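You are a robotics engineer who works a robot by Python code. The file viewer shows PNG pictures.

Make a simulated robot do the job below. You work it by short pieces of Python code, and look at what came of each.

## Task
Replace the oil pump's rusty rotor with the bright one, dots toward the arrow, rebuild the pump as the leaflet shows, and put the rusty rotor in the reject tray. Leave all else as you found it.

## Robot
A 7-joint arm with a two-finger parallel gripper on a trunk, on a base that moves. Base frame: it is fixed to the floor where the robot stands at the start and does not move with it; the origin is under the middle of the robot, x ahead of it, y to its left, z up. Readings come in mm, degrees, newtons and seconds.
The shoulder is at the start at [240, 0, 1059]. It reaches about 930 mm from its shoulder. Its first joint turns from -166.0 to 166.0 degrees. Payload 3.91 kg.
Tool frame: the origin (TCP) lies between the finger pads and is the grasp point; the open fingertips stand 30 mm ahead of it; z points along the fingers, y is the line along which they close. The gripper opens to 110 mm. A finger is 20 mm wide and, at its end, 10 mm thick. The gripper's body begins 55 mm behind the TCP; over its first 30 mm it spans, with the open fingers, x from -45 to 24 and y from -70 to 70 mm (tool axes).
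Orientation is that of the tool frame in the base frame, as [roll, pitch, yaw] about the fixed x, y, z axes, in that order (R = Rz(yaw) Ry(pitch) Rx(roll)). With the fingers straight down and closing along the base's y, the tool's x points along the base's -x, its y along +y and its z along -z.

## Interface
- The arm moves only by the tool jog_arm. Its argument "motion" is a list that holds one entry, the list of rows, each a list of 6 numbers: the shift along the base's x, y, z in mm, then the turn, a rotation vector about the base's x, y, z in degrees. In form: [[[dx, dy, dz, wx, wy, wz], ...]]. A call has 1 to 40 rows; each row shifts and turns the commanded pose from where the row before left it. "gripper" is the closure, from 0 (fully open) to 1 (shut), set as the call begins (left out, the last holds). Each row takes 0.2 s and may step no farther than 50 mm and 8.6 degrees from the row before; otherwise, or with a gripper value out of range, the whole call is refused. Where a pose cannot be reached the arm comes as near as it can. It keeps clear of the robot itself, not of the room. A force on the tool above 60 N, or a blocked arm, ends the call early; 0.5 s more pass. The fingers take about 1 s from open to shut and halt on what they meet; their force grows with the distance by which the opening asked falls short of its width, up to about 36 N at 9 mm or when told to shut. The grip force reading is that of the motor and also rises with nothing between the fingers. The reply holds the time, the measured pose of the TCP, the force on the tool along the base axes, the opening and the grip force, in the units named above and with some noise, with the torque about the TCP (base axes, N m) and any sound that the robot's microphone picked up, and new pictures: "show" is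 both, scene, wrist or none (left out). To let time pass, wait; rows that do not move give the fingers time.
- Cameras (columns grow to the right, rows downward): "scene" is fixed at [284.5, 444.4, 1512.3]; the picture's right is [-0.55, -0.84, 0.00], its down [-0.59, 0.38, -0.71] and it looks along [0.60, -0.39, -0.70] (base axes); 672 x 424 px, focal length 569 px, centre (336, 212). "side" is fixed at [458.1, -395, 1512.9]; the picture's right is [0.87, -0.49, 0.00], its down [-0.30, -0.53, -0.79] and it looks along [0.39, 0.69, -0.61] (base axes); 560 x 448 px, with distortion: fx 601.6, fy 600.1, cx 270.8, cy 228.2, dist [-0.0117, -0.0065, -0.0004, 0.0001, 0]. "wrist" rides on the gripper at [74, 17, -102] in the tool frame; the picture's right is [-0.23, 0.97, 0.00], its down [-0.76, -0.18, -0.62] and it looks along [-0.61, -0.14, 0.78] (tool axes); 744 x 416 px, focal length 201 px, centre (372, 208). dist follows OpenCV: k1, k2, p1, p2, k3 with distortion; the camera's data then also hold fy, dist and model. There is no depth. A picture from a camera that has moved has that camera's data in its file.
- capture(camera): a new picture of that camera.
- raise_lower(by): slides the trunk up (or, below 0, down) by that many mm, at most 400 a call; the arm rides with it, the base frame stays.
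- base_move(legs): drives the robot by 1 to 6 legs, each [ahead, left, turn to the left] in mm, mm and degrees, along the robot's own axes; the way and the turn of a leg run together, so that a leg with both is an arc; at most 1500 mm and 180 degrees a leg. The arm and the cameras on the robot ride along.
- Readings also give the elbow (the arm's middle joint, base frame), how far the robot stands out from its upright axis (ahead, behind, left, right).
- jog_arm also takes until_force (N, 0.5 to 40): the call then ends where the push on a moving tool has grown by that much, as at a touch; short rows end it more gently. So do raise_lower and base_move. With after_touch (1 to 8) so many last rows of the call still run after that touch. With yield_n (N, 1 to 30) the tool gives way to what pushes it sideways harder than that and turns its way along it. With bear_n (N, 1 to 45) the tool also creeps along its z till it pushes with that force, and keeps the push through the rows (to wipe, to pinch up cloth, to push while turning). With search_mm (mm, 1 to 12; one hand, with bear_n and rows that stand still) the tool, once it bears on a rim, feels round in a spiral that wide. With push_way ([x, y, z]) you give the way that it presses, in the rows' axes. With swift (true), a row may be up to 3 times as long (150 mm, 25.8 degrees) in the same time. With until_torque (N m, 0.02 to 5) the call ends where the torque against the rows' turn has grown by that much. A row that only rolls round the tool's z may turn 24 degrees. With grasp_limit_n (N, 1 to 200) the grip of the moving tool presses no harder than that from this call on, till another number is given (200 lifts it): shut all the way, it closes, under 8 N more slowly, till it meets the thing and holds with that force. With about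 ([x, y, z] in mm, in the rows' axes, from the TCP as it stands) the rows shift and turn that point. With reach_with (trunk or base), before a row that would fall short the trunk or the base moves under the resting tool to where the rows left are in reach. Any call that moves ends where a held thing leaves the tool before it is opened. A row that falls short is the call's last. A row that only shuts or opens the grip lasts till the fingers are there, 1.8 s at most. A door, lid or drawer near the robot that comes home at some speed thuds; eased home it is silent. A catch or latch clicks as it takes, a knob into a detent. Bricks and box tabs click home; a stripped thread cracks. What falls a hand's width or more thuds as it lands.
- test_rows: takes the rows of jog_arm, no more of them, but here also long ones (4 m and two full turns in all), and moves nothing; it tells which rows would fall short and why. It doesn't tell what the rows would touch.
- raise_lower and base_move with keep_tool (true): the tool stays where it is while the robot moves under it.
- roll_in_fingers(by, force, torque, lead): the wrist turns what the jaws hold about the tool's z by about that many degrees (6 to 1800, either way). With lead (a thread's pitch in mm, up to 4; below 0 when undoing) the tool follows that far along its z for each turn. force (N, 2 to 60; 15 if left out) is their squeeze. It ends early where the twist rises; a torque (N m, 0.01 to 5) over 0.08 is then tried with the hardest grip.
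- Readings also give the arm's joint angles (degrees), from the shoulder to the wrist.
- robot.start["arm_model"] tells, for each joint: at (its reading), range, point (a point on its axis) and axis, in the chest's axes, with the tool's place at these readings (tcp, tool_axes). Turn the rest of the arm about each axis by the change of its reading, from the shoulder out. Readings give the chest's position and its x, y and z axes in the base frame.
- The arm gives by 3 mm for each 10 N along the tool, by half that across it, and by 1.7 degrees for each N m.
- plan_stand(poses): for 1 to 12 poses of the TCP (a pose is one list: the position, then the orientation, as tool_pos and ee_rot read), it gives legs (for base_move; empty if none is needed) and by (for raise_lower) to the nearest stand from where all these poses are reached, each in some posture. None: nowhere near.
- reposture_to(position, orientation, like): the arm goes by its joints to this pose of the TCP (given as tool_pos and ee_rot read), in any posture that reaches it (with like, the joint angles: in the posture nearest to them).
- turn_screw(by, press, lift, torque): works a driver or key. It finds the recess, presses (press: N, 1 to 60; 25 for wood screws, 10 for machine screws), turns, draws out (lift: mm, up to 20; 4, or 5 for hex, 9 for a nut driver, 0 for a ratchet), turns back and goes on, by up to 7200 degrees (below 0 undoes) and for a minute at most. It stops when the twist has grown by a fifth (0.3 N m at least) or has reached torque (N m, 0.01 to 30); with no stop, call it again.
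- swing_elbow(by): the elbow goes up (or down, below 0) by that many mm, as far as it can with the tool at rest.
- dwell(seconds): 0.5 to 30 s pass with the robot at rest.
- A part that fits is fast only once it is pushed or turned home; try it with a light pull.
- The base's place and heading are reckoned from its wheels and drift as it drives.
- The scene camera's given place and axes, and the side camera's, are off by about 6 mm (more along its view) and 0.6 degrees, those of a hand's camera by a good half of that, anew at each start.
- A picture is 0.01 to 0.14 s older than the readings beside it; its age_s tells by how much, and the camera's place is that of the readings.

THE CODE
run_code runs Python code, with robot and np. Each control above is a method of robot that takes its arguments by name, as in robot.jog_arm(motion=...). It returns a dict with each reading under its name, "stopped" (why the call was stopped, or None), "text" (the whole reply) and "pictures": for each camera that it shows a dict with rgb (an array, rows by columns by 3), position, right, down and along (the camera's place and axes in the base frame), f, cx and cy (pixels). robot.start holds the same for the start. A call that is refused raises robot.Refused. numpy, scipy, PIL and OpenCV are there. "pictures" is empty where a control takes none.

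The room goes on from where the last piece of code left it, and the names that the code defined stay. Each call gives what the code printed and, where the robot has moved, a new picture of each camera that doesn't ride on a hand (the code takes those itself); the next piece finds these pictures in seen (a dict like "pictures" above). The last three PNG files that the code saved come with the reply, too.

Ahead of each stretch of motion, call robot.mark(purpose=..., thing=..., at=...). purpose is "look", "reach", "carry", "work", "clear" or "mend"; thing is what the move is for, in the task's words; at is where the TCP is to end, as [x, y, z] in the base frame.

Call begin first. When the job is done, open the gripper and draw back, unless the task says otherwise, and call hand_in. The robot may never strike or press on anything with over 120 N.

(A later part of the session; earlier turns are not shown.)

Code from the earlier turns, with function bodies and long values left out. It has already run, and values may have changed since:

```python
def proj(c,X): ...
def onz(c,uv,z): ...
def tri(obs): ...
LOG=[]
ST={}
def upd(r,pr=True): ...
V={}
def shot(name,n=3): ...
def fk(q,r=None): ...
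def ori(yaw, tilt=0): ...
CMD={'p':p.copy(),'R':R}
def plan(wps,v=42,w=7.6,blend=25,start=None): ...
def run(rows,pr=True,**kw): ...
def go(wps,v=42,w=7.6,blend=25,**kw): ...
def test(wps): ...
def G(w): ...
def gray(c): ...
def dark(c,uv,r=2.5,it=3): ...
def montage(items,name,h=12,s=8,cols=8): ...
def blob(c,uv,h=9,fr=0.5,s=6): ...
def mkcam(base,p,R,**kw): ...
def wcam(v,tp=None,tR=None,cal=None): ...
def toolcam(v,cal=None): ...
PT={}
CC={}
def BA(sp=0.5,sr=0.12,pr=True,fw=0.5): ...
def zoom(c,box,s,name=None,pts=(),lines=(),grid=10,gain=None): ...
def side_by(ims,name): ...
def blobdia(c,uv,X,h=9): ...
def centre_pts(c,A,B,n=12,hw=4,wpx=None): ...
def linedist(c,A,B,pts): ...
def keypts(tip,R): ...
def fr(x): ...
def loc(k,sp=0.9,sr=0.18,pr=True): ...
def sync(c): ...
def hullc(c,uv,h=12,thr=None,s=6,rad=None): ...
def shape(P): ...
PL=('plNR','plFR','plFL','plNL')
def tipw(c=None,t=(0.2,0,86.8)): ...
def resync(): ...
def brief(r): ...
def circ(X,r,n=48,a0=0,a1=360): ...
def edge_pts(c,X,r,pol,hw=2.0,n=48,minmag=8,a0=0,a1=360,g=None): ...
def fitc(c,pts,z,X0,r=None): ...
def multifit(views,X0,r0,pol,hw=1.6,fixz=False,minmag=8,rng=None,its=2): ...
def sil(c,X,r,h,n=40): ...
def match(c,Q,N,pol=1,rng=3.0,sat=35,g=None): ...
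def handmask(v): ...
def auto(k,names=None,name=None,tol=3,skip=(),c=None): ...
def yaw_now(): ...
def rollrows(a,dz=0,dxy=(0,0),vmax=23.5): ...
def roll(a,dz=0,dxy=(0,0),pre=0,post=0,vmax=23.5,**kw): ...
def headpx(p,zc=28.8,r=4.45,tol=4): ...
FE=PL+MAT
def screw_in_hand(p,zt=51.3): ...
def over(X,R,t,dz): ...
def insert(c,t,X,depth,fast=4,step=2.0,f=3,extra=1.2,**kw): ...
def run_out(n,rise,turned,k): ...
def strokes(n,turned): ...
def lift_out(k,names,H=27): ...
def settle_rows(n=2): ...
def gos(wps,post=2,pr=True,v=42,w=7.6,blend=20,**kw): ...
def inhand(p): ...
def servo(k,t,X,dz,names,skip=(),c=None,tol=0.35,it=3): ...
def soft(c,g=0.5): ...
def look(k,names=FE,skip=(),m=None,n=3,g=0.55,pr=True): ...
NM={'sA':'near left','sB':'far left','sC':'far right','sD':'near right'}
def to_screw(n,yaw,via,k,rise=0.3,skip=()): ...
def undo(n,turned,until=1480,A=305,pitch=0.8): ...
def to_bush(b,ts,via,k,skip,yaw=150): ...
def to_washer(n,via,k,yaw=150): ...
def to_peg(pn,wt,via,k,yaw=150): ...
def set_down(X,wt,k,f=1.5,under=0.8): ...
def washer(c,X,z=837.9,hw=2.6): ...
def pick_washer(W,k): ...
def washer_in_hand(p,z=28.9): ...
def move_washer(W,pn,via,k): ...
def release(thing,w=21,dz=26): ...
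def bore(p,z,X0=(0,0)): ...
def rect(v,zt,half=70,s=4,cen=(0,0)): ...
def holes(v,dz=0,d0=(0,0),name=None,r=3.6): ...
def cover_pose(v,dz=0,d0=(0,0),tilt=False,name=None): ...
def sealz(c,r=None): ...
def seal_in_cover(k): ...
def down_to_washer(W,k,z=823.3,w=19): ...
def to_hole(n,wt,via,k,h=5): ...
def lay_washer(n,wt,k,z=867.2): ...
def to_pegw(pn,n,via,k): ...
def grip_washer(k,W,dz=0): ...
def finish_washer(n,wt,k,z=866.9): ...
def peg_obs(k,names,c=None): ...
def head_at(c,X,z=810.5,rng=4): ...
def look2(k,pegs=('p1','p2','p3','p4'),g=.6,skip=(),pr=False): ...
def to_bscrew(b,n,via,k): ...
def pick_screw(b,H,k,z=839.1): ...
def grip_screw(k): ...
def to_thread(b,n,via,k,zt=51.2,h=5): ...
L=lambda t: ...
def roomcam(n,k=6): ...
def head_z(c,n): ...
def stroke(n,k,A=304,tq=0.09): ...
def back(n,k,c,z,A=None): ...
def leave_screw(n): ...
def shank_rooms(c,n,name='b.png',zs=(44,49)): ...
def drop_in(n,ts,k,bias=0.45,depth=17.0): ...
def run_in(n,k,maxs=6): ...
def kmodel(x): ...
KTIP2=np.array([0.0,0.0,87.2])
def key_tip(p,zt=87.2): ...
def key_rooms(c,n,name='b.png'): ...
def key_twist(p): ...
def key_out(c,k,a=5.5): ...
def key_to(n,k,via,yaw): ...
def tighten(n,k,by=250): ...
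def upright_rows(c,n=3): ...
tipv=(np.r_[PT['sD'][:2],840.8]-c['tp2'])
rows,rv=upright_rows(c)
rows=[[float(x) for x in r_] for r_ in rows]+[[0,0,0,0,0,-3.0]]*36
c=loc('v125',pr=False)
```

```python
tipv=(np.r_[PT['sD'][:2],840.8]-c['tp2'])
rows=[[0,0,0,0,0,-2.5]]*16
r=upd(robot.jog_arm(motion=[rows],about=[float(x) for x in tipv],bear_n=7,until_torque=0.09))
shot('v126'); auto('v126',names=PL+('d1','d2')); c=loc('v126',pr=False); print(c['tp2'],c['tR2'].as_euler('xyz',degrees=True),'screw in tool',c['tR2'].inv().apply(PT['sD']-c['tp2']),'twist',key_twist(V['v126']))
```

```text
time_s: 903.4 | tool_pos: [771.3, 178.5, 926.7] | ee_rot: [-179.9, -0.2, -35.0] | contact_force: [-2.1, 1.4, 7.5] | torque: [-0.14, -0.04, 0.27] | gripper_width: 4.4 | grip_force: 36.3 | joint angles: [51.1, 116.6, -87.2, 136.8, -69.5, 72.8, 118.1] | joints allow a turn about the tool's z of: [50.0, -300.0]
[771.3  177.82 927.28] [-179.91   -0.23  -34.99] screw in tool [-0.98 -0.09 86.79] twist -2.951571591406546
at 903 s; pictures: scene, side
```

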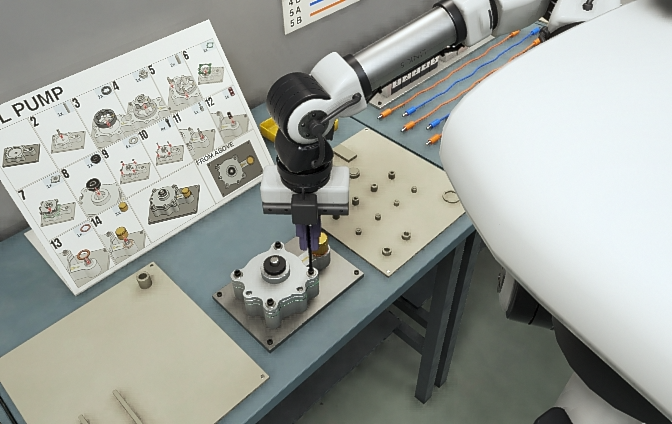

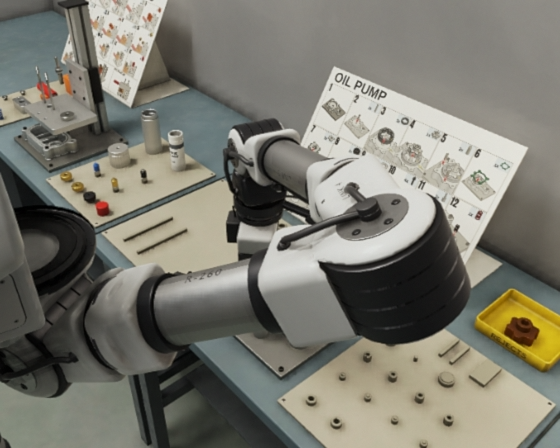

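```python
for i in list(range(18,57)):
    l=LOG[i]; print(i,l['time_s'],l['ee_rot'][2],l['tool_pos'][2],l['torque'],l['contact_force'],l.get('turned',''),(l['stopped'] or '')[:40])
import re
print([ (l['time_s'],x) for l in LOG for x in l['text'].split('\n') if re.search('sound|heard|click|crack|thud',x)])
print(robot.start['text'][:1500])
```

```text
18 78.2 12.8 933.5 [0.02, -0.01, -0.01] [0.5, 0.2, -0.2] -358.0 
19 79.5 19.7 935.2 [0.01, 0.01, 0.0] [0.9, 0.5, -1.0]  
20 81.2 19.7 931.2 [0.05, -0.01, 0.01] [0.4, 0.5, 0.6]  stopped in row 6: the force on the tool 
21 82.7 21.2 930.6 [0.01, 0.02, 0.0] [-0.3, -0.2, -0.3]  stopped in row 6: the torque grew by the
22 83.6 25.4 930.1 [-0.01, -0.01, -0.1] [-1.1, -0.5, 6.7]  
23 84.6 29.3 930.2 [-0.01, 0.03, -0.09] [0.1, -0.1, 7.3]  
24 85.6 33.3 930.2 [-0.03, 0.02, -0.05] [0.0, 0.0, 7.4]  
25 86.8 45.1 930.1 [0.03, -0.01, -0.05] [-0.4, 0.6, 7.3]  
26 88.0 57.2 930.0 [-0.04, 0.01, -0.05] [0.4, -1.0, 6.6]  
27 89.3 69.4 929.9 [0.02, 0.02, -0.06] [-0.7, -0.6, 5.8]  
28 90.5 81.5 929.8 [0.0, 0.01, -0.04] [-0.3, -0.4, 6.2]  
29 91.7 93.5 929.4 [0.02, 0.05, -0.01] [-0.9, 0.1, 8.8]  
30 93.6 50.0 928.1 [0.01, 0.08, 0.09] [-0.4, -0.1, -3.9]  
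31 111.3 61.2 928.3 [0.01, 0.04, 0.02] [0.1, 0.0, 2.0] -4.0 
32 112.2 64.0 928.3 [-0.04, 0.04, 0.01] [0.1, -0.1, 4.7]  
33 113.1 67.1 928.3 [-0.02, 0.01, -0.04] [-0.2, -0.3, 2.4]  
34 113.9 71.0 928.3 [-0.01, -0.01, -0.09] [0.1, -0.8, 2.6]  
35 114.8 77.4 928.4 [0.03, 0.01, -0.03] [0.2, 0.2, 4.0]  
36 115.7 87.0 928.4 [0.04, -0.05, -0.03] [1.1, 0.2, 5.8]  
37 116.5 101.8 928.4 [0.03, -0.01, 0.0] [0.3, 0.0, 3.7]  
38 117.3 122.2 928.4 [-0.05, -0.01, 0.03] [0.1, 0.4, 2.1]  
39 118.1 122.3 937.4 [-0.01, 0.01, -0.02] [-0.2, 0.4, 0.2]  
40 120.6 50.1 935.0 [0.02, -0.01, 0.0] [0.0, -0.3, -0.2]  
41 137.0 75.2 928.3 [-0.07, 0.01, -0.03] [-0.3, -0.6, 4.4] -5.0 
42 137.9 78.0 928.3 [0.0, 0.03, -0.06] [-0.4, 0.2, 7.9]  
43 138.7 81.0 928.3 [0.02, 0.04, -0.04] [-0.1, 0.3, 5.0]  
44 139.6 83.8 928.3 [0.05, 0.0, -0.05] [0.1, -0.1, 8.3]  
45 140.4 87.8 928.4 [0.02, 0.02, -0.05] [-0.1, 0.0, 5.4]  
46 141.2 94.0 928.4 [0.02, 0.05, -0.07] [-0.4, 0.1, 4.4]  
47 142.3 104.0 928.1 [0.05, 0.02, -0.1] [-0.5, 1.2, 5.0]  
48 143.1 118.9 928.1 [0.02, 0.0, -0.08] [-0.2, 1.0, 4.6]  
49 144.3 139.1 928.1 [0.04, 0.04, -0.02] [0.3, -0.1, 5.3]  
50 145.5 159.1 928.2 [0.0, 0.07, -0.03] [-0.2, -0.2, 4.1]  
51 146.5 -176.9 928.2 [0.06, 0.02, -0.07] [-0.4, 0.7, 4.6]  
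52 147.5 -177.0 937.4 [-0.02, 0.0, -0.01] [-0.1, 0.0, -0.2]  
53 151.5 55.0 933.0 [0.0, 0.01, -0.02] [-0.9, -0.5, 0.3]  
54 152.0 55.1 933.3 [0.02, 0.01, 0.0] [-0.2, -0.4, -0.4]  
55 201.8 -161.4 929.1 [-0.01, -0.01, -0.01] [0.4, -0.1, 0.0] -118.0 
56 202.9 -161.4 939.6 [-0.02, -0.02, 0.02] [1.1, -0.7, -0.1]  
[]
time_s: 0.0
tool_pos: [600.6, -209.0, 1017.9]
ee_rot: [180.0, -0.1, 180.0]
contact_force: [-0.9, 0.6, -0.6]
torque: [0.01, 0.01, -0.01]
gripper_width: 110.0
grip_force: 0.0
joint angles: [87.1, 95.3, -67.8, 114.7, -75.3, 107.6, -149.0]
elbow: [293.0, -355.2, 1109.1]
trunk travel left (down, up): [-574.0, 108.0]
robot x, y, heading: [-3.0, -1.7, -0.1]
stands out: [650.0, 340.0, 340.0, 422.0]
chest position: [140.6, -0.2, 1059.5]
chest axes: [[1.0, 0.0, 0.0], [0.0, 1.0, 0.0], [0.0, 0.0, 1.0]]
at 903 s; pictures: none, as the robot has not moved
```

```python
CMD['p']=c['tp2'].copy(); CMD['R']=c['tR2']
r=run([[0,0,0.5,0,0,3.0],[0,0,0.5,0,0,3.0]],pr=False); brief(r)
if abs(r['torque'][2])<0.07:
    p0=CMD['p'].copy()
    robot.mark(purpose='carry',thing='hex key',at=[*PT['sA'][:2],935])
    KTIP2=np.array([-0.6,0,87.2])
    Rt=ori(170,0); X=over(np.r_[PT['sA'][:2],843],Rt,KTIP2,5.3)
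    y0=CMD['R'].as_euler('xyz',degrees=True)[2]
    r=go([(p0+[0,0,16],None),([762,217,950],ori(70,0)),(X+[0,0,12],ori(166,0)),(X,Rt)],blend=6,v=30,w=7.6,pr=False); brief(r)
    c=look('v127',names=PL+('d1','d2'),g=.6); print(tipw(c,KTIP2)-PT['sA'],ST['q'][6],key_twist(V['v127'])); key_rooms(c,'sA')
```

```text
904.1 [771.4, 178.6, 926.7] [-179.8, -0.3, -29.9] F [1.0, 0.4, 5.4] T [-0.04, -0.05, -0.03] w 4.3 None []
910.3 [754.8, 257.1, 930.8] [-179.8, 0.1, 169.0] F [-0.3, 0.0, -0.1] T [0.02, 0.03, 0.02] w 4.3 None []
loc v127 [ 0.82 -0.21  0.86 -0.03 -0.1   0.13] sd [0.44 0.35 0.5 ] true-cmd [ 1.47 -0.02 -3.84] [-0.24 -0.16 -0.87] {'plNR': [-0.1, 0.1], 'plFL': [0.0, 0.1], 'plNL': [0.0, -0.0], 'd1': [-0.1, 0.0], 'd2': [0.2, 0.0]}
[ 1.72 -0.39  3.97] -67.9 -0.9329234477692259
S [-0.14 -0.26 -0.22 -0.15 -0.14 -0.16 -0.16 -0.08 -0.06 -0.09] px/mm [-0.13  0.71]
D [-0.57 -0.56 -0.54 -0.56 -0.63 -0.73 -0.8  -0.8  -0.73 -0.61] px/mm [0.61 0.14]
at 910 s; pictures: scene, side, b.png
```

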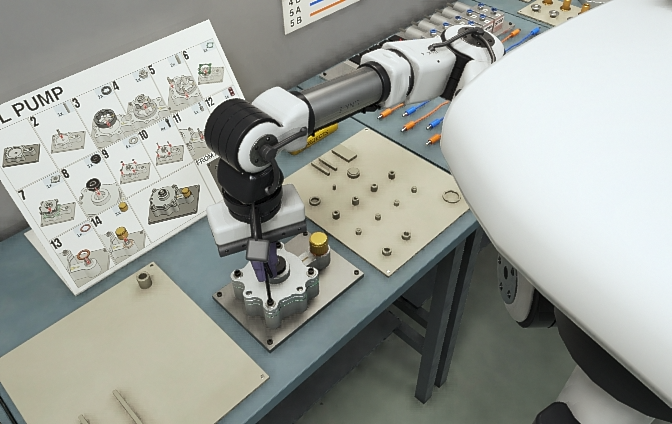

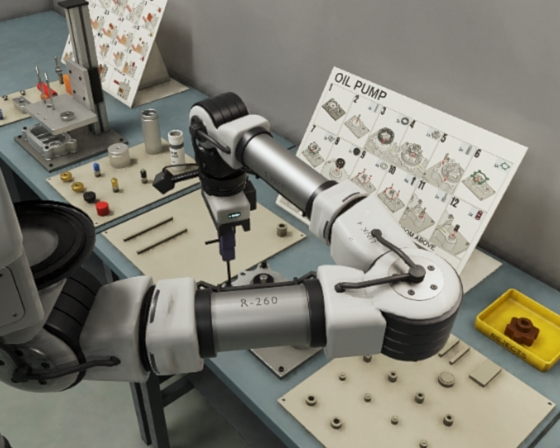

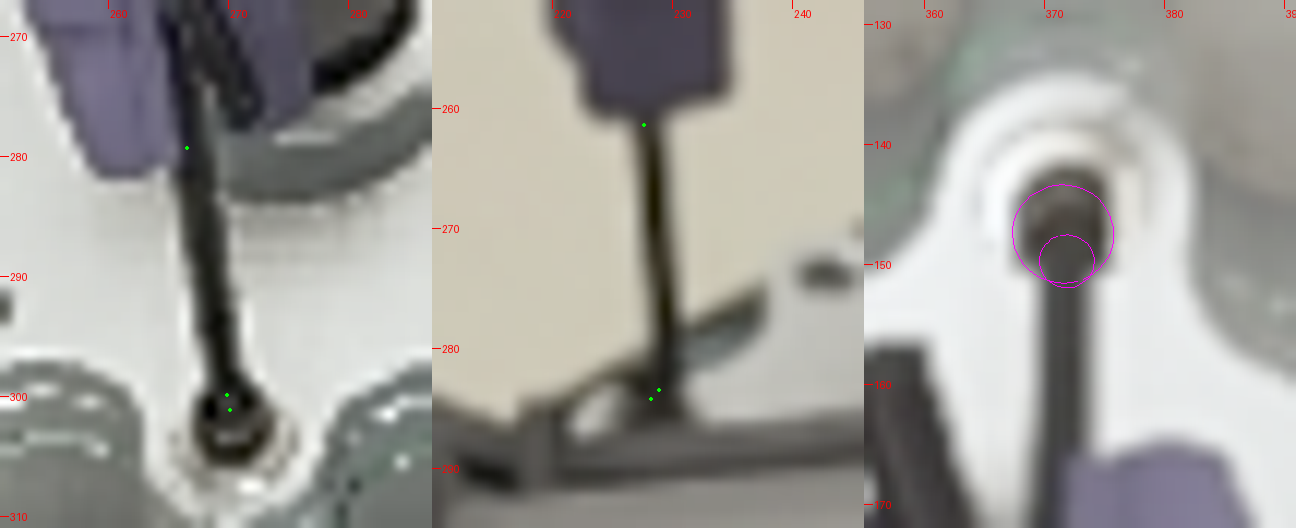

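```python
KTIP2=np.array([-1.1,-0.1,87.2]); sync(c)
d=np.r_[PT['sA'][:2],848]-tipw(c,KTIP2); print(d)
r=run([[*(d*[.45,.45,.6]),0,0,0],[*(d*[.4,.4,.4]),0,0,0]],pr=False)
c=look('v127a',names=PL+('d1','d2'),g=.6,pr=False); e=tipw(c,KTIP2)-PT['sA']; print(e)
def tighten(n,k,by=250,**kw):
    robot.mark(purpose='work',thing='tighten cover screw '+NM[n],at=[*PT[n][:2],928.5])
    r=upd(robot.turn_screw(by=by,press=10,lift=5,**kw))
    shot(k); auto(k,names=PL+('d1','d2')); c=loc(k,pr=False); print(c['tp2'],c['tR2'].as_euler('xyz',degrees=True),'screw in tool',c['tR2'].inv().apply(PT[n]-c['tp2']),'twist',key_twist(V[k]))
    key_rooms(c,n); return r,c
if np.hypot(*e[:2])<1.5: r,c=tighten('sA','v128',torque=0.27)
```

```text
[-2.19  0.59  3.54]
[-0.17 -0.27  8.2 ]
time_s: 938.9 | tool_pos: [755.3, 256.3, 927.0] | ee_rot: [-179.3, -1.0, 11.3] | contact_force: [-0.4, -0.1, 0.0] | torque: [-0.08, -0.06, 0.08] | gripper_width: 4.4 | grip_force: 35.7 | joint angles: [35.4, 105.3, -85.1, 134.2, -76.7, 82.0, 87.3] | turned: 117.0 | stopped: the twist has grown
[755.22 255.75 927.14] [-179.29   -0.98   11.27] screw in tool [-1.75 -0.05 86.63] twist -1.3054932761150306
S [-0.43 -0.48 -0.55 -0.64 -0.6  -0.49 -0.48 -0.57 -0.63 -0.66] px/mm [ 0.4  -0.59]
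D None px/mm [-0.51 -0.36]
at 939 s; pictures: scene, side, b.png
```

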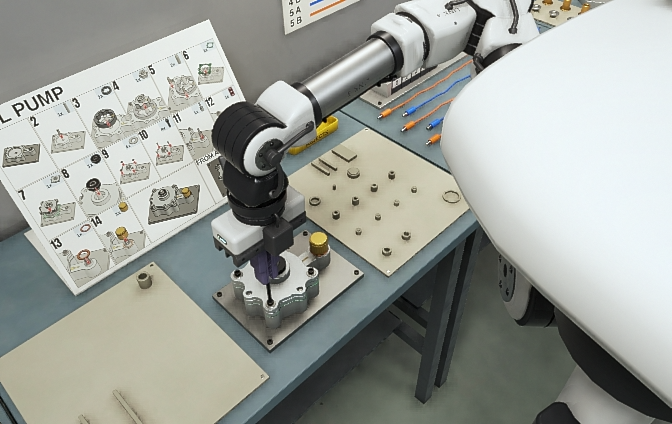

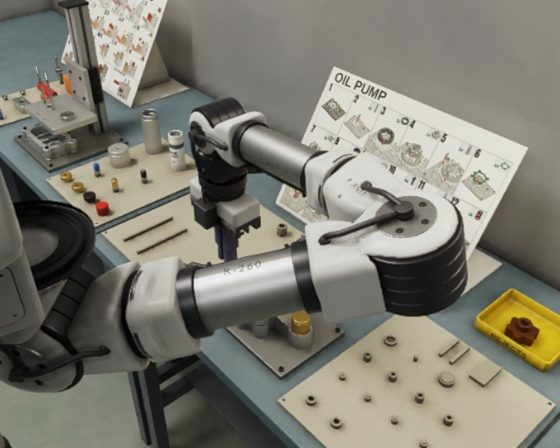

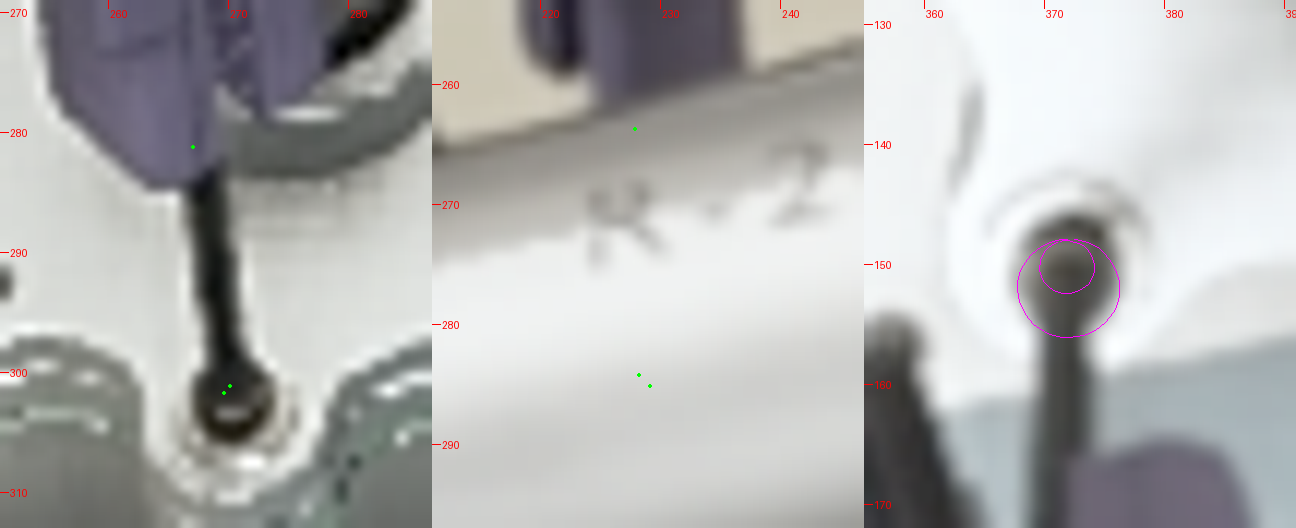

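```python
sync(c); KTIP2=np.array([-1.5,0,86.8])
p0=CMD['p'].copy(); Rt=ori(150,0); X=over(np.r_[PT['sC'][:2],843],Rt,KTIP2,6.0)
robot.mark(purpose='carry',thing='hex key',at=X.tolist())
r=run([[0,0,0,0,0,2.0],[0,0,0.5,0,0,1.5]],pr=False); brief(r)
if abs(r['torque'][2])<0.07:
    r=go([(p0+[0,0,12],None),(p0+[0,0,36],ori(26,0)),([800,225,968],ori(80,0)),(X+[0,0,26],ori(136,0)),(X,Rt)],blend=10,v=30,w=7.6,pr=False); brief(r)
    c=look('v129',names=PL+('d1','d2'),g=.6); print(tipw(c,KTIP2)-PT['sC'],ST['q'][6],key_twist(V['v129'])); key_rooms(c,'sC')
```

```text
939.6 [755.4, 256.4, 927.0] [-179.1, -1.2, 14.6] F [-1.2, -0.9, -1.1] T [-0.1, 0.06, -0.02] w 4.3 None []
944.0 [844.5, 195.1, 936.0] [-179.7, -0.1, 149.8] F [-0.3, 0.6, -0.5] T [-0.01, 0.02, 0.01] w 4.3 None []
loc v129 [-0.32 -0.21 -0.18  0.    0.03  0.04] sd [0.44 0.44 0.38] true-cmd [0.16 0.45 0.02] [-0.21  0.27 -0.16] {'plNR': [-0.0, 0.0], 'plFL': [-0.0, -0.0], 'd1': [0.2, 0.1], 'd2': [-0.1, -0.2]}
[-0.25  0.14  8.55] -68.8 -0.5238108778359813
S [-0.18 -0.12 -0.22 -0.36 -0.32 -0.21 -0.23 -0.36 -0.41 -0.32] px/mm [0.08 0.65]
D [-0.74 -0.79 -0.82 -0.86 -0.91 -0.95 -0.96 -0.97 -1.02 -1.06] px/mm [0.63 0.03]
at 944 s; pictures: scene, side, b.png
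```

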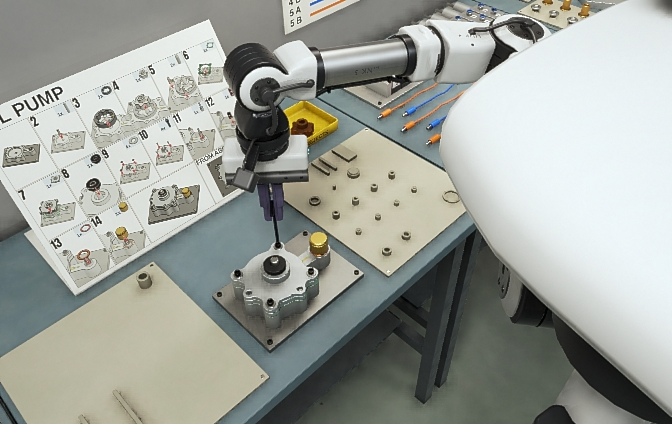

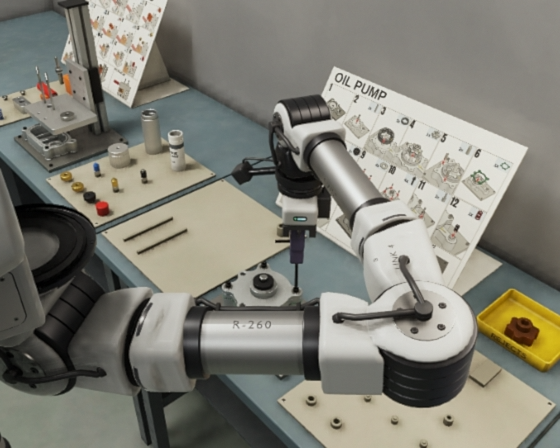

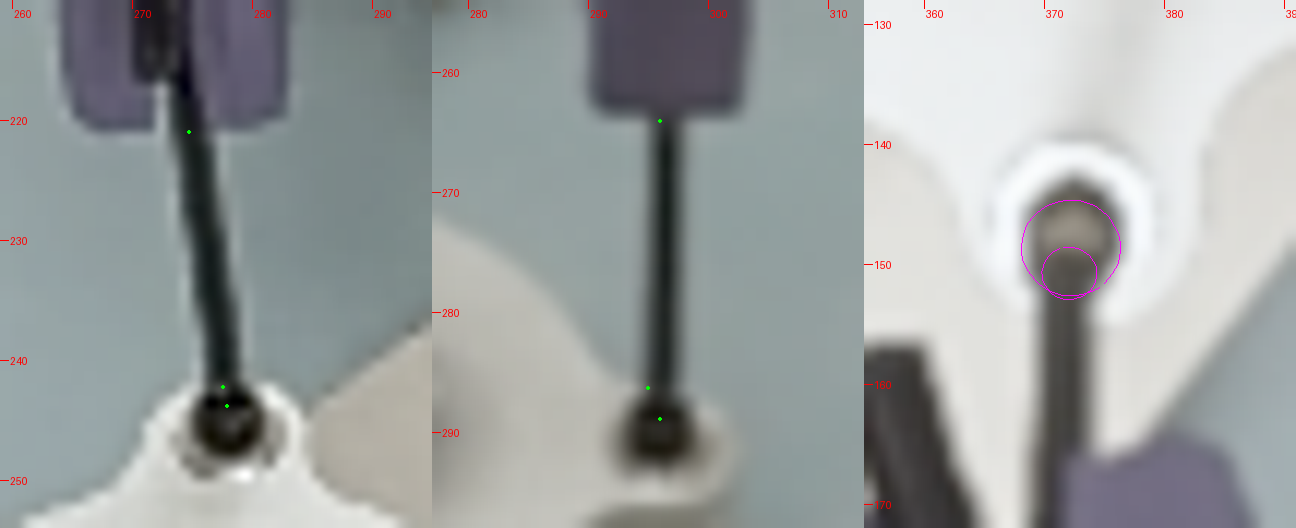

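```python
r,c=tighten('sC','v130',torque=0.27)
```

```text
time_s: 969.0 | tool_pos: [845.8, 192.8, 927.7] | ee_rot: [-179.2, -1.3, 12.6] | contact_force: [-0.3, 0.0, 0.6] | torque: [-0.01, 0.01, 0.02] | gripper_width: 4.3 | grip_force: 36.2 | joint angles: [44.9, 104.9, -87.0, 124.1, -76.8, 83.0, 66.2] | turned: 120.0 | stopped: the twist has grown
[845.34 192.49 927.52] [-179.22   -1.26   12.58] screw in tool [-1.67  0.01 87.04] twist -0.9505241446486647
S [-0.23 -0.29 -0.32 -0.32 -0.32 -0.38 -0.42 -0.48 -0.5  -0.48] px/mm [ 0.4  -0.51]
D [-0.01  0.05  0.18] px/mm [-0.44 -0.45]
at 969 s; pictures: scene, side, b.png
```

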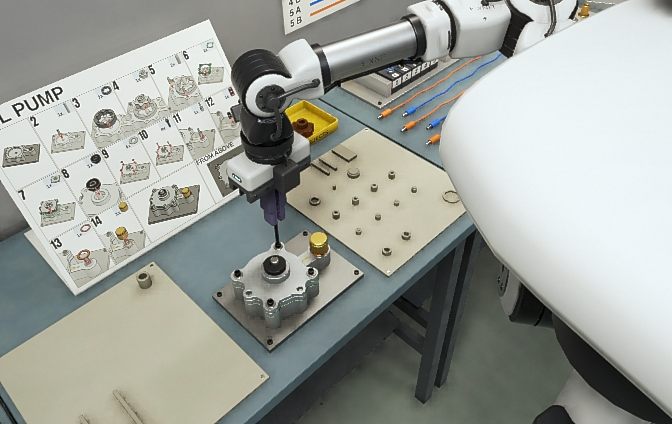

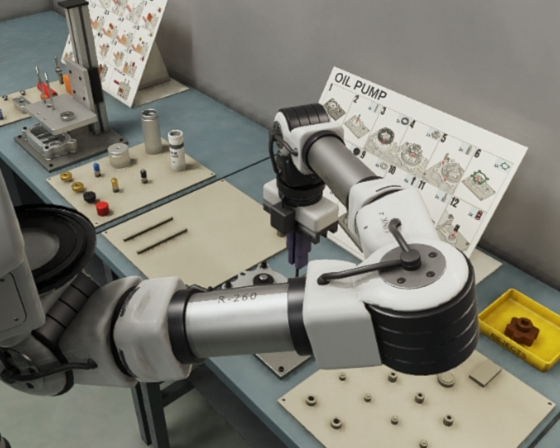

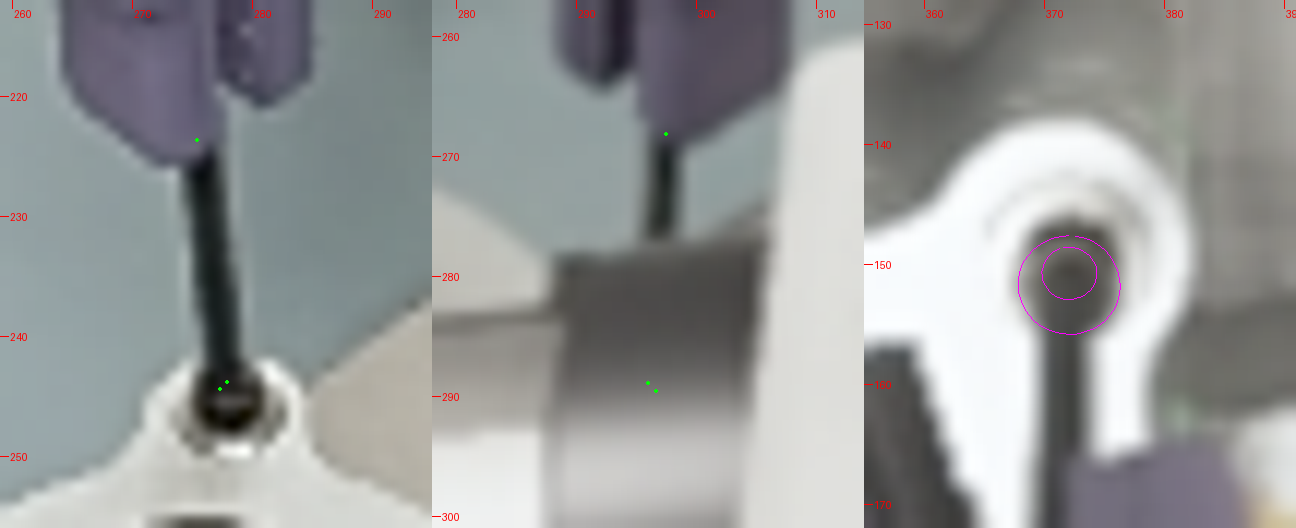

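```python
sync(c); KTIP2=np.array([-1.6,0,87.0])
p0=CMD['p'].copy(); Rt=ori(30,1.0); X=over(PT['b4'],Rt,KTIP2,6.0)
robot.mark(purpose='carry',thing='hex key',at=(X-[0,0,16]).tolist())
r=go([(p0+[0,0,6],ori(14,1.2)),(p0+[0,0,22],None),([880,70,945],ori(22,1)),(X+[0,0,24],Rt),(X,Rt)],blend=10,v=40,pr=False); brief(r)
FULL=set()
c=look2('v131',g=.65,pr=True); print(tipw(c,KTIP2)-PT['b4'],key_twist(V['v131']))
def key_rooms(c,X,name='b.png',r=2.8):
    ims=[]
    for nm in 'SD':
        C=roomcam(nm); A,B=tipw(c,[0,0,50]),tipw(c,[0,0,80]); pts=centre_pts(C,A,B,n=10,hw=3.5)
        a_,b_=proj(C,[A,B]); t=(b_-a_)/np.linalg.norm(b_-a_); nn=np.array([-t[1],t[0]])
        J=np.array([(proj(C,tipw(c,np.array([0,0,70.])+e))[0]-proj(C,tipw(c,[0,0,70.]))[0])@nn for e in np.eye(3)[:2]])
        print(nm,linedist(C,A,B,pts).round(2) if len(pts) else None,'px/mm',J)
        P=[tipw(c,[0,0,40]),tipw(c,KTIP2)]; uv=proj(C,P[1])[0]; box=(int(uv[0])-18,int(uv[1])-32,int(uv[0])+18,int(uv[1])+12)
        ims.append(zoom(C,box,12,gain=.7,pts=proj(C,P+[X])))
    tc=toolcam(c); ims.append(zoom(c,(355,128,391,172),12,gain=.6,lines=[proj(tc,circ(KTIP2,2.3)),proj(c,circ(X,r))]))
    side_by(ims,name)
key_rooms(c,PT['b4'])
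```

```text
971.3 [920.8, -91.9, 891.9] [180.0, -0.7, 29.6] F [0.1, 0.6, 0.2] T [0.0, 0.0, -0.01] w 4.3 None []
loc v131 [ 0.92  0.45  0.1  -0.14 -0.06 -0.02] sd [0.34 0.26 0.51] true-cmd [ 0.43 -0.    0.88] [-0.29  0.2  -0.42] {'plNR': [0.0, -0.1], 'plFR': [0.2, -0.0], 'd1': [0.3, -0.2], 'd2': [0.1, -0.3], 'b1': [0.1, -0.2], 'b2': [0.1, -0.2], 'b3': [-0.1, -0.3], 'p1': [-2.1, 0.6], 'p2': [-3.0, 3.5], 'p3': [0.5, 0.4]}
[ 0.12 -0.45  6.88] -1.2025442841538065
S [-0.56 -0.63 -0.7  -0.71 -0.66 -0.61 -0.57 -0.62 -0.71 -0.78] px/mm [ 0.51 -0.18]
D None px/mm [-0.06 -0.78]
at 971 s; pictures: scene, side, b.png
```

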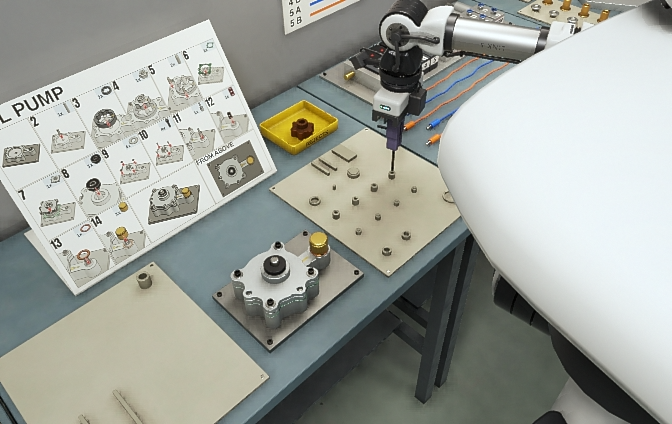

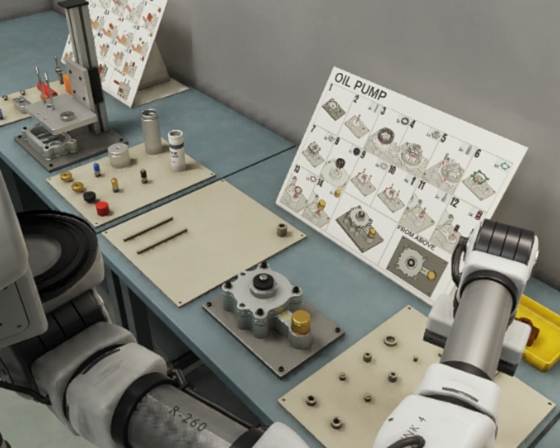

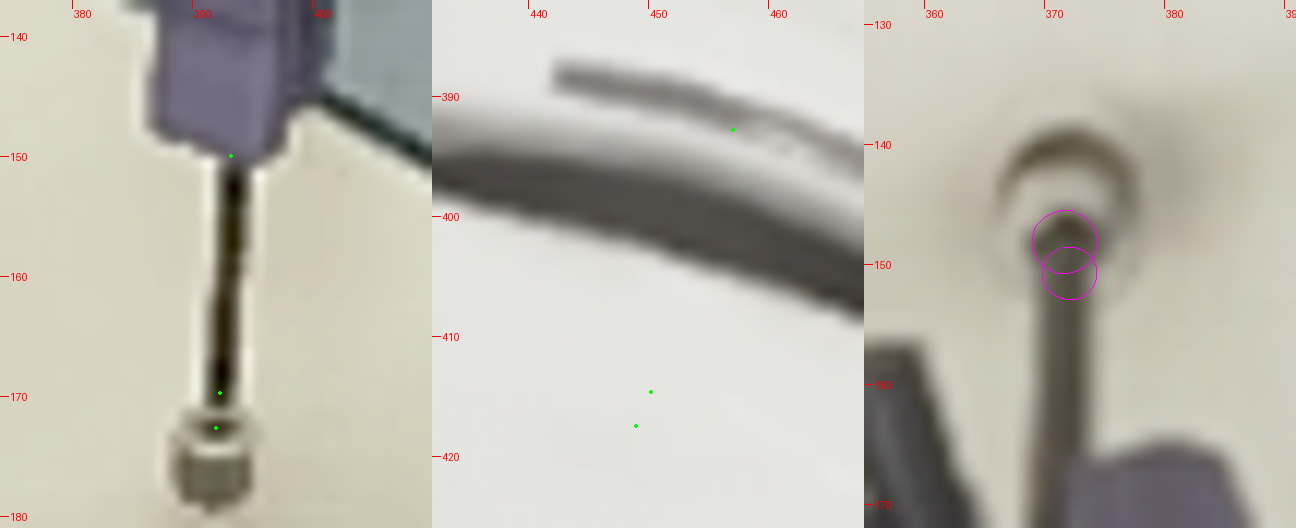

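```python
d=PT['b4']-tipw(None,KTIP2); print(d); H=-d[2]
rows=[[d[0],d[1],-H/3,0,0,0],[0,0,-H/3,0,0,0],[0,0,-H/3,0,0,0]]+[[0,0,-1.8,0,0,0]]*8
r=run(rows,until_force=3,pr=False); brief(r)
c=look2('v132',pegs=(),g=0,skip=('b4',),pr=True); print(c['tp2'],tipw(c,KTIP2)-PT['b4'])
key_rooms(c,PT['b4'])
```

```text
[-0.08  0.29 -6.57]
974.0 [922.1, -90.6, 872.5] [179.9, -0.8, 29.6] F [0.1, 0.3, 1.0] T [-0.04, 0.01, 0.02] w 4.3 stopped in row 11: the force on the tool changed by as much as was asked; the commanded pose now lies on the row's line, as far along as the tool got []
loc v132 [-0.42 -0.5   0.26  0.03  0.05 -0.02] sd [0.29 0.22 0.47] true-cmd [0.19 0.06 2.04] [ 0.03  0.04 -0.15] {'plNR': [0.1, 0.0], 'plFR': [0.0, -0.1], 'd1': [-0.1, 0.1], 'd2': [-0.1, -0.1], 'b1': [-0.0, 0.1], 'b2': [-0.0, 0.1], 'b3': [0.2, -0.1]}
[921.68 -91.1  872.76] [  0.12   0.11 -12.36]
S [-0.49 -0.55 -0.6  -0.67 -0.78 -0.83 -0.79 -0.7  -0.11] px/mm [ 0.5  -0.18]
D None px/mm [-0.06 -0.77]
at 974 s; pictures: scene, side, b.png
```

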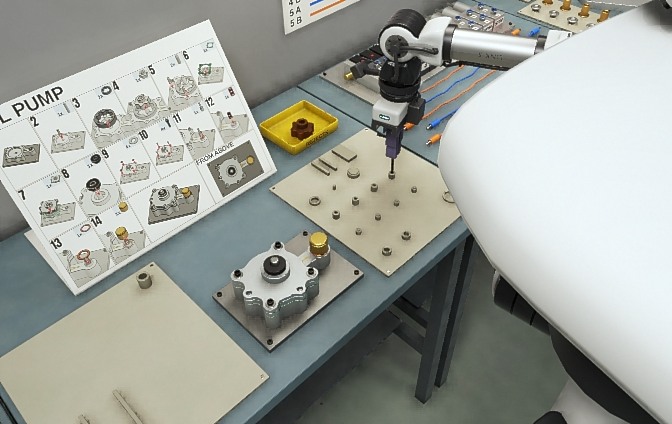

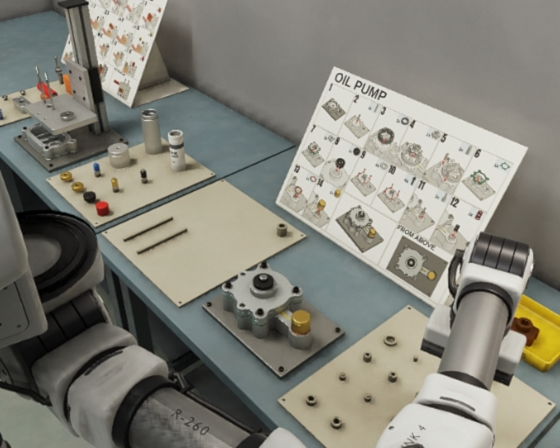

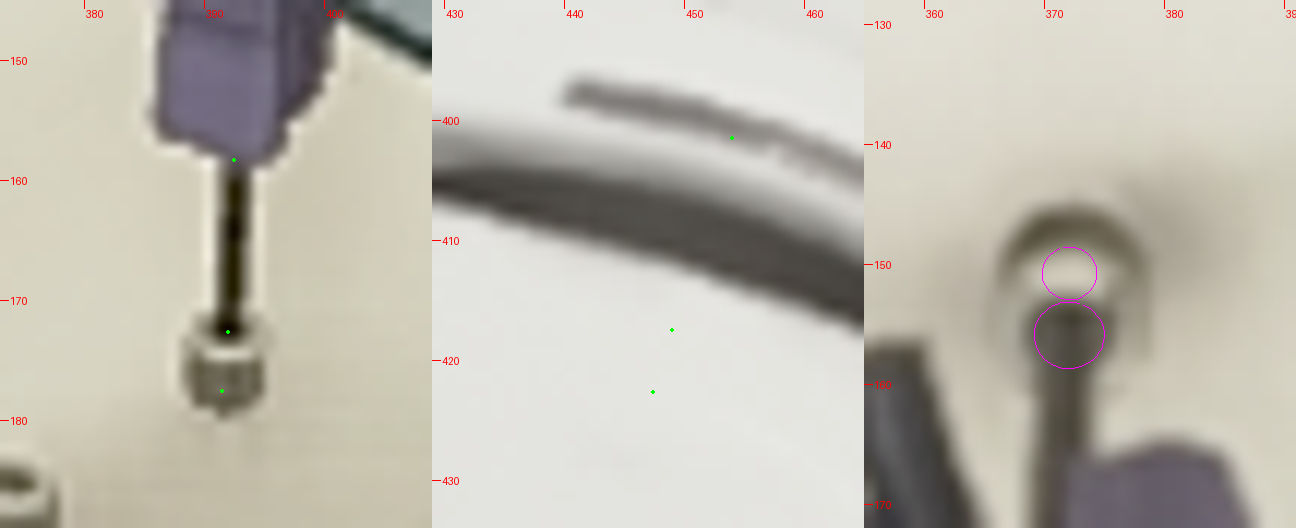

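```python
CMD['p']=c['tp2'].copy()
KB0=(tipw(c,KTIP2), ori(30-1.0,0))
robot.mark(purpose='clear',thing='hex key',at=[921.7,-91.1,920])
r=run([[0]*6],gripper=G(26),pr=False); brief(r)
p=shot('v133'); auto('v133',names=FE,skip=('b4',)); c=loc('v133',pr=False)
S=roomcam('S'); t,b,e=keypts(*KB0); uv=proj(S,b)[0]
side_by([zoom(c,(325,120,415,230),6,gain=.7,lines=[proj(c,[t,b,e])]),zoom(S,(int(uv[0])-30,int(uv[1])-15,int(uv[0])+25,int(uv[1])+50),10,gain=.7,lines=[proj(S,[t,b,e])])],'a.png')
```

```text
974.8 [922.8, -90.5, 872.1] [179.9, -0.7, 29.6] F [-0.49, -0.28, 0.17] T [0.01, -0.03, 0.0] w 26.4 None []
at 975 s; pictures: scene, side, a.png
```

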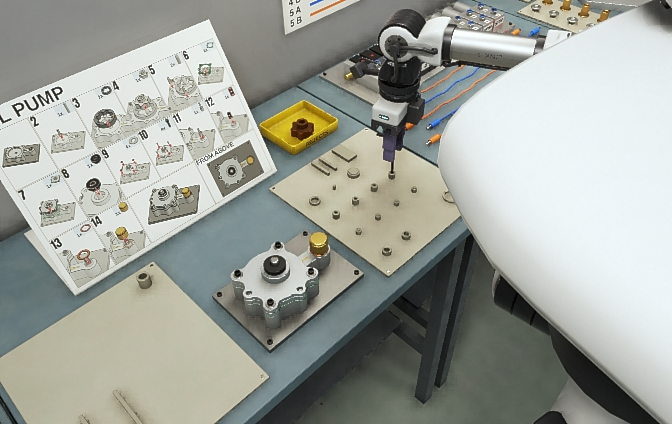

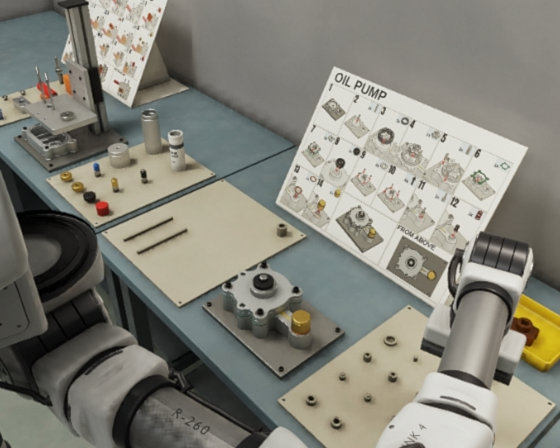

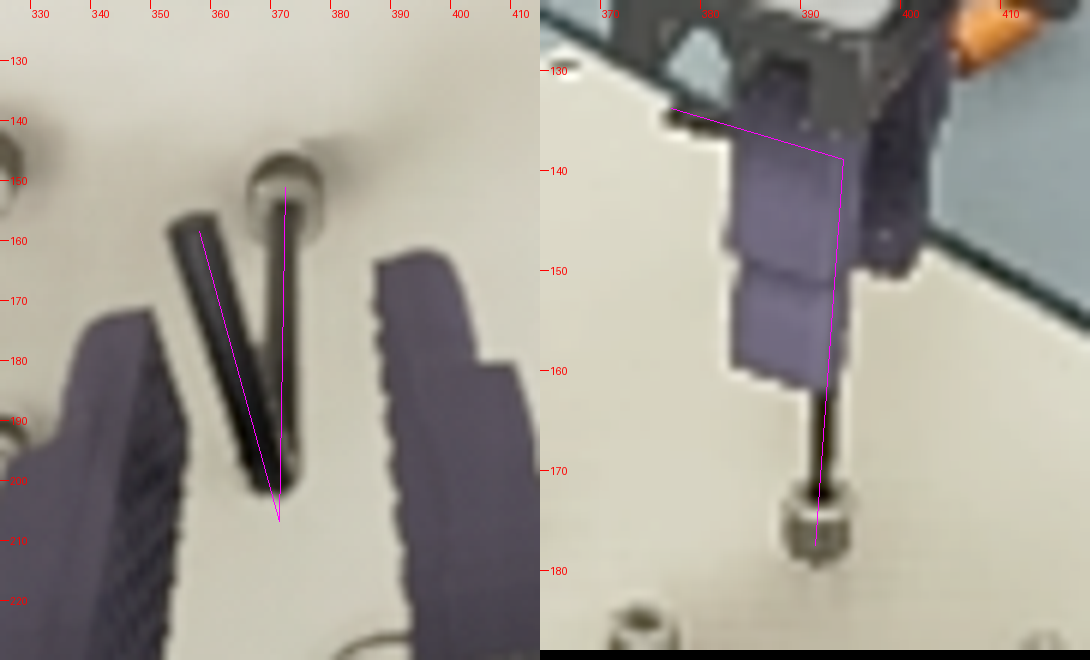

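```python
RG=ori(119.5,-45); TG=np.array([40.3,0.2,68.0])
tipk=np.array([921.1,-91.6,786.0]); PG=tipk-RG.apply(TG)+[1.0,0.6,0]; zg=RG.apply([0,0,1]); print(PG)
robot.mark(purpose='reach',thing='hex key',at=PG.tolist())
p0=CMD['p'].copy()
wps=[(p0+[0,0,50],None),([905,-62,922],ori(80,-24)),(PG-46*zg,ori(114,-43)),(PG-30*zg,RG)]
r=go(wps,blend=14,pr=False); brief(r)
p=shot('v134'); auto('v134',names=FE,skip=('b4',)); c=loc('v134'); soft(c,.6)
CC['Sn']=roomcam('S'); CC['Dn']=roomcam('D')
S=CC['Sn']; t,b,e=keypts(*KB0); uv=proj(S,b)[0]
side_by([zoom(c,(300,90,450,230),5,gain=.7,lines=[proj(c,[t,b,e])]),zoom(S,(int(uv[0])-30,int(uv[1])-15,int(uv[0])+25,int(uv[1])+50),10,gain=.7,lines=[proj(S,[t,b,e])])],'a.png')
```

```text
[912.28 -74.05 862.58]
978.4 [901.4, -55.7, 882.8] [180.0, 44.8, 119.2] F [0.7, -0.1, 0.2] T [0.01, -0.03, -0.01] w 26.4 None []
loc v134 [ 0.33 -0.32  0.51 -0.01 -0.02 -0.01] sd [0.43 0.65 0.63] true-cmd [-0.11 -0.43 -0.48] [ 0.16  0.08 -0.31] {'b3': [0.0, 0.0]}
at 978 s; pictures: scene, side, a.png
```

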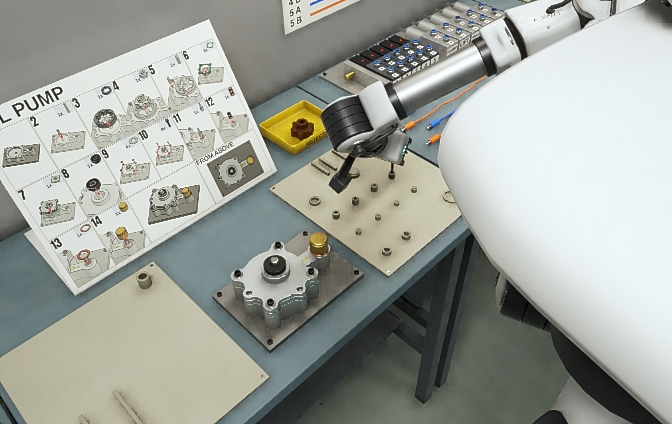

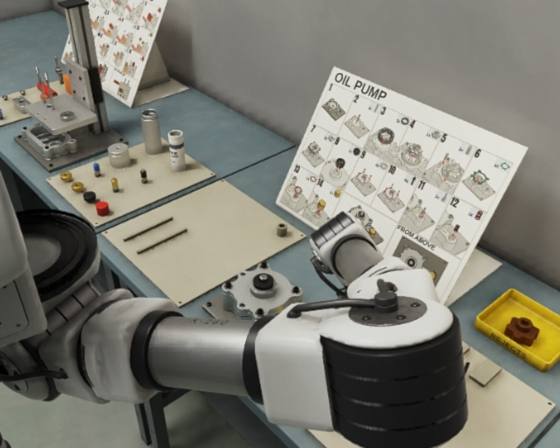

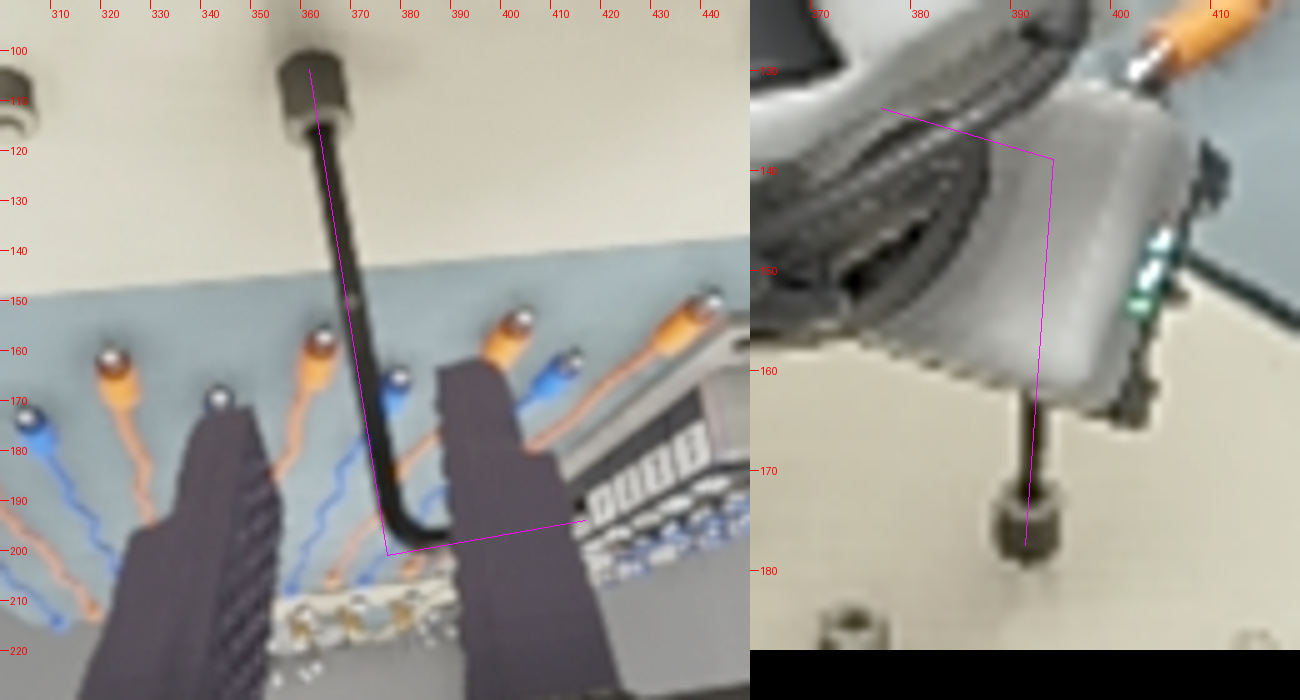

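```python
r=go([(PG-[0,0,0.8],RG)],v=16,pr=False); brief(r)
p=shot('v135'); auto('v135',names=FE,skip=('b4',)); c=loc('v135'); soft(c,.6)
tc=toolcam(p); L=[TG,TG+92*np.array([-.7071,0,-.7071])]
pts=centre_pts(tc,L[0]+(L[1]-L[0])*.2,L[0]+(L[1]-L[0])*.75,n=10,hw=6); print(linedist(tc,L[0],L[1],pts), 'tip in tool',c['tR2'].inv().apply(tipk-c['tp2']))
side_by([zoom(V[k],(320,90,440,235),5,gain=.7,lines=[proj(tc,L)]) for k in ('v135','v9','v8')],'a.png')
```

```text
979.7 [912.9, -73.9, 862.4] [180.0, 44.8, 119.6] F [-0.1, -0.3, -0.3] T [-0.03, -0.03, -0.03] w 26.4 None []
loc v135 [0. 0. 0. 0. 0. 0.] sd [0.9 0.9 0.9] true-cmd [0.62 0.15 0.62] [0.17 0.1  0.1 ] {}
[ 0.7   0.6   0.47  0.2   0.07  0.34 -0.16 -0.43 -0.48 -0.74] tip in tool [40.04 -1.61 67.91]
at 980 s; pictures: scene, side, a.png
```

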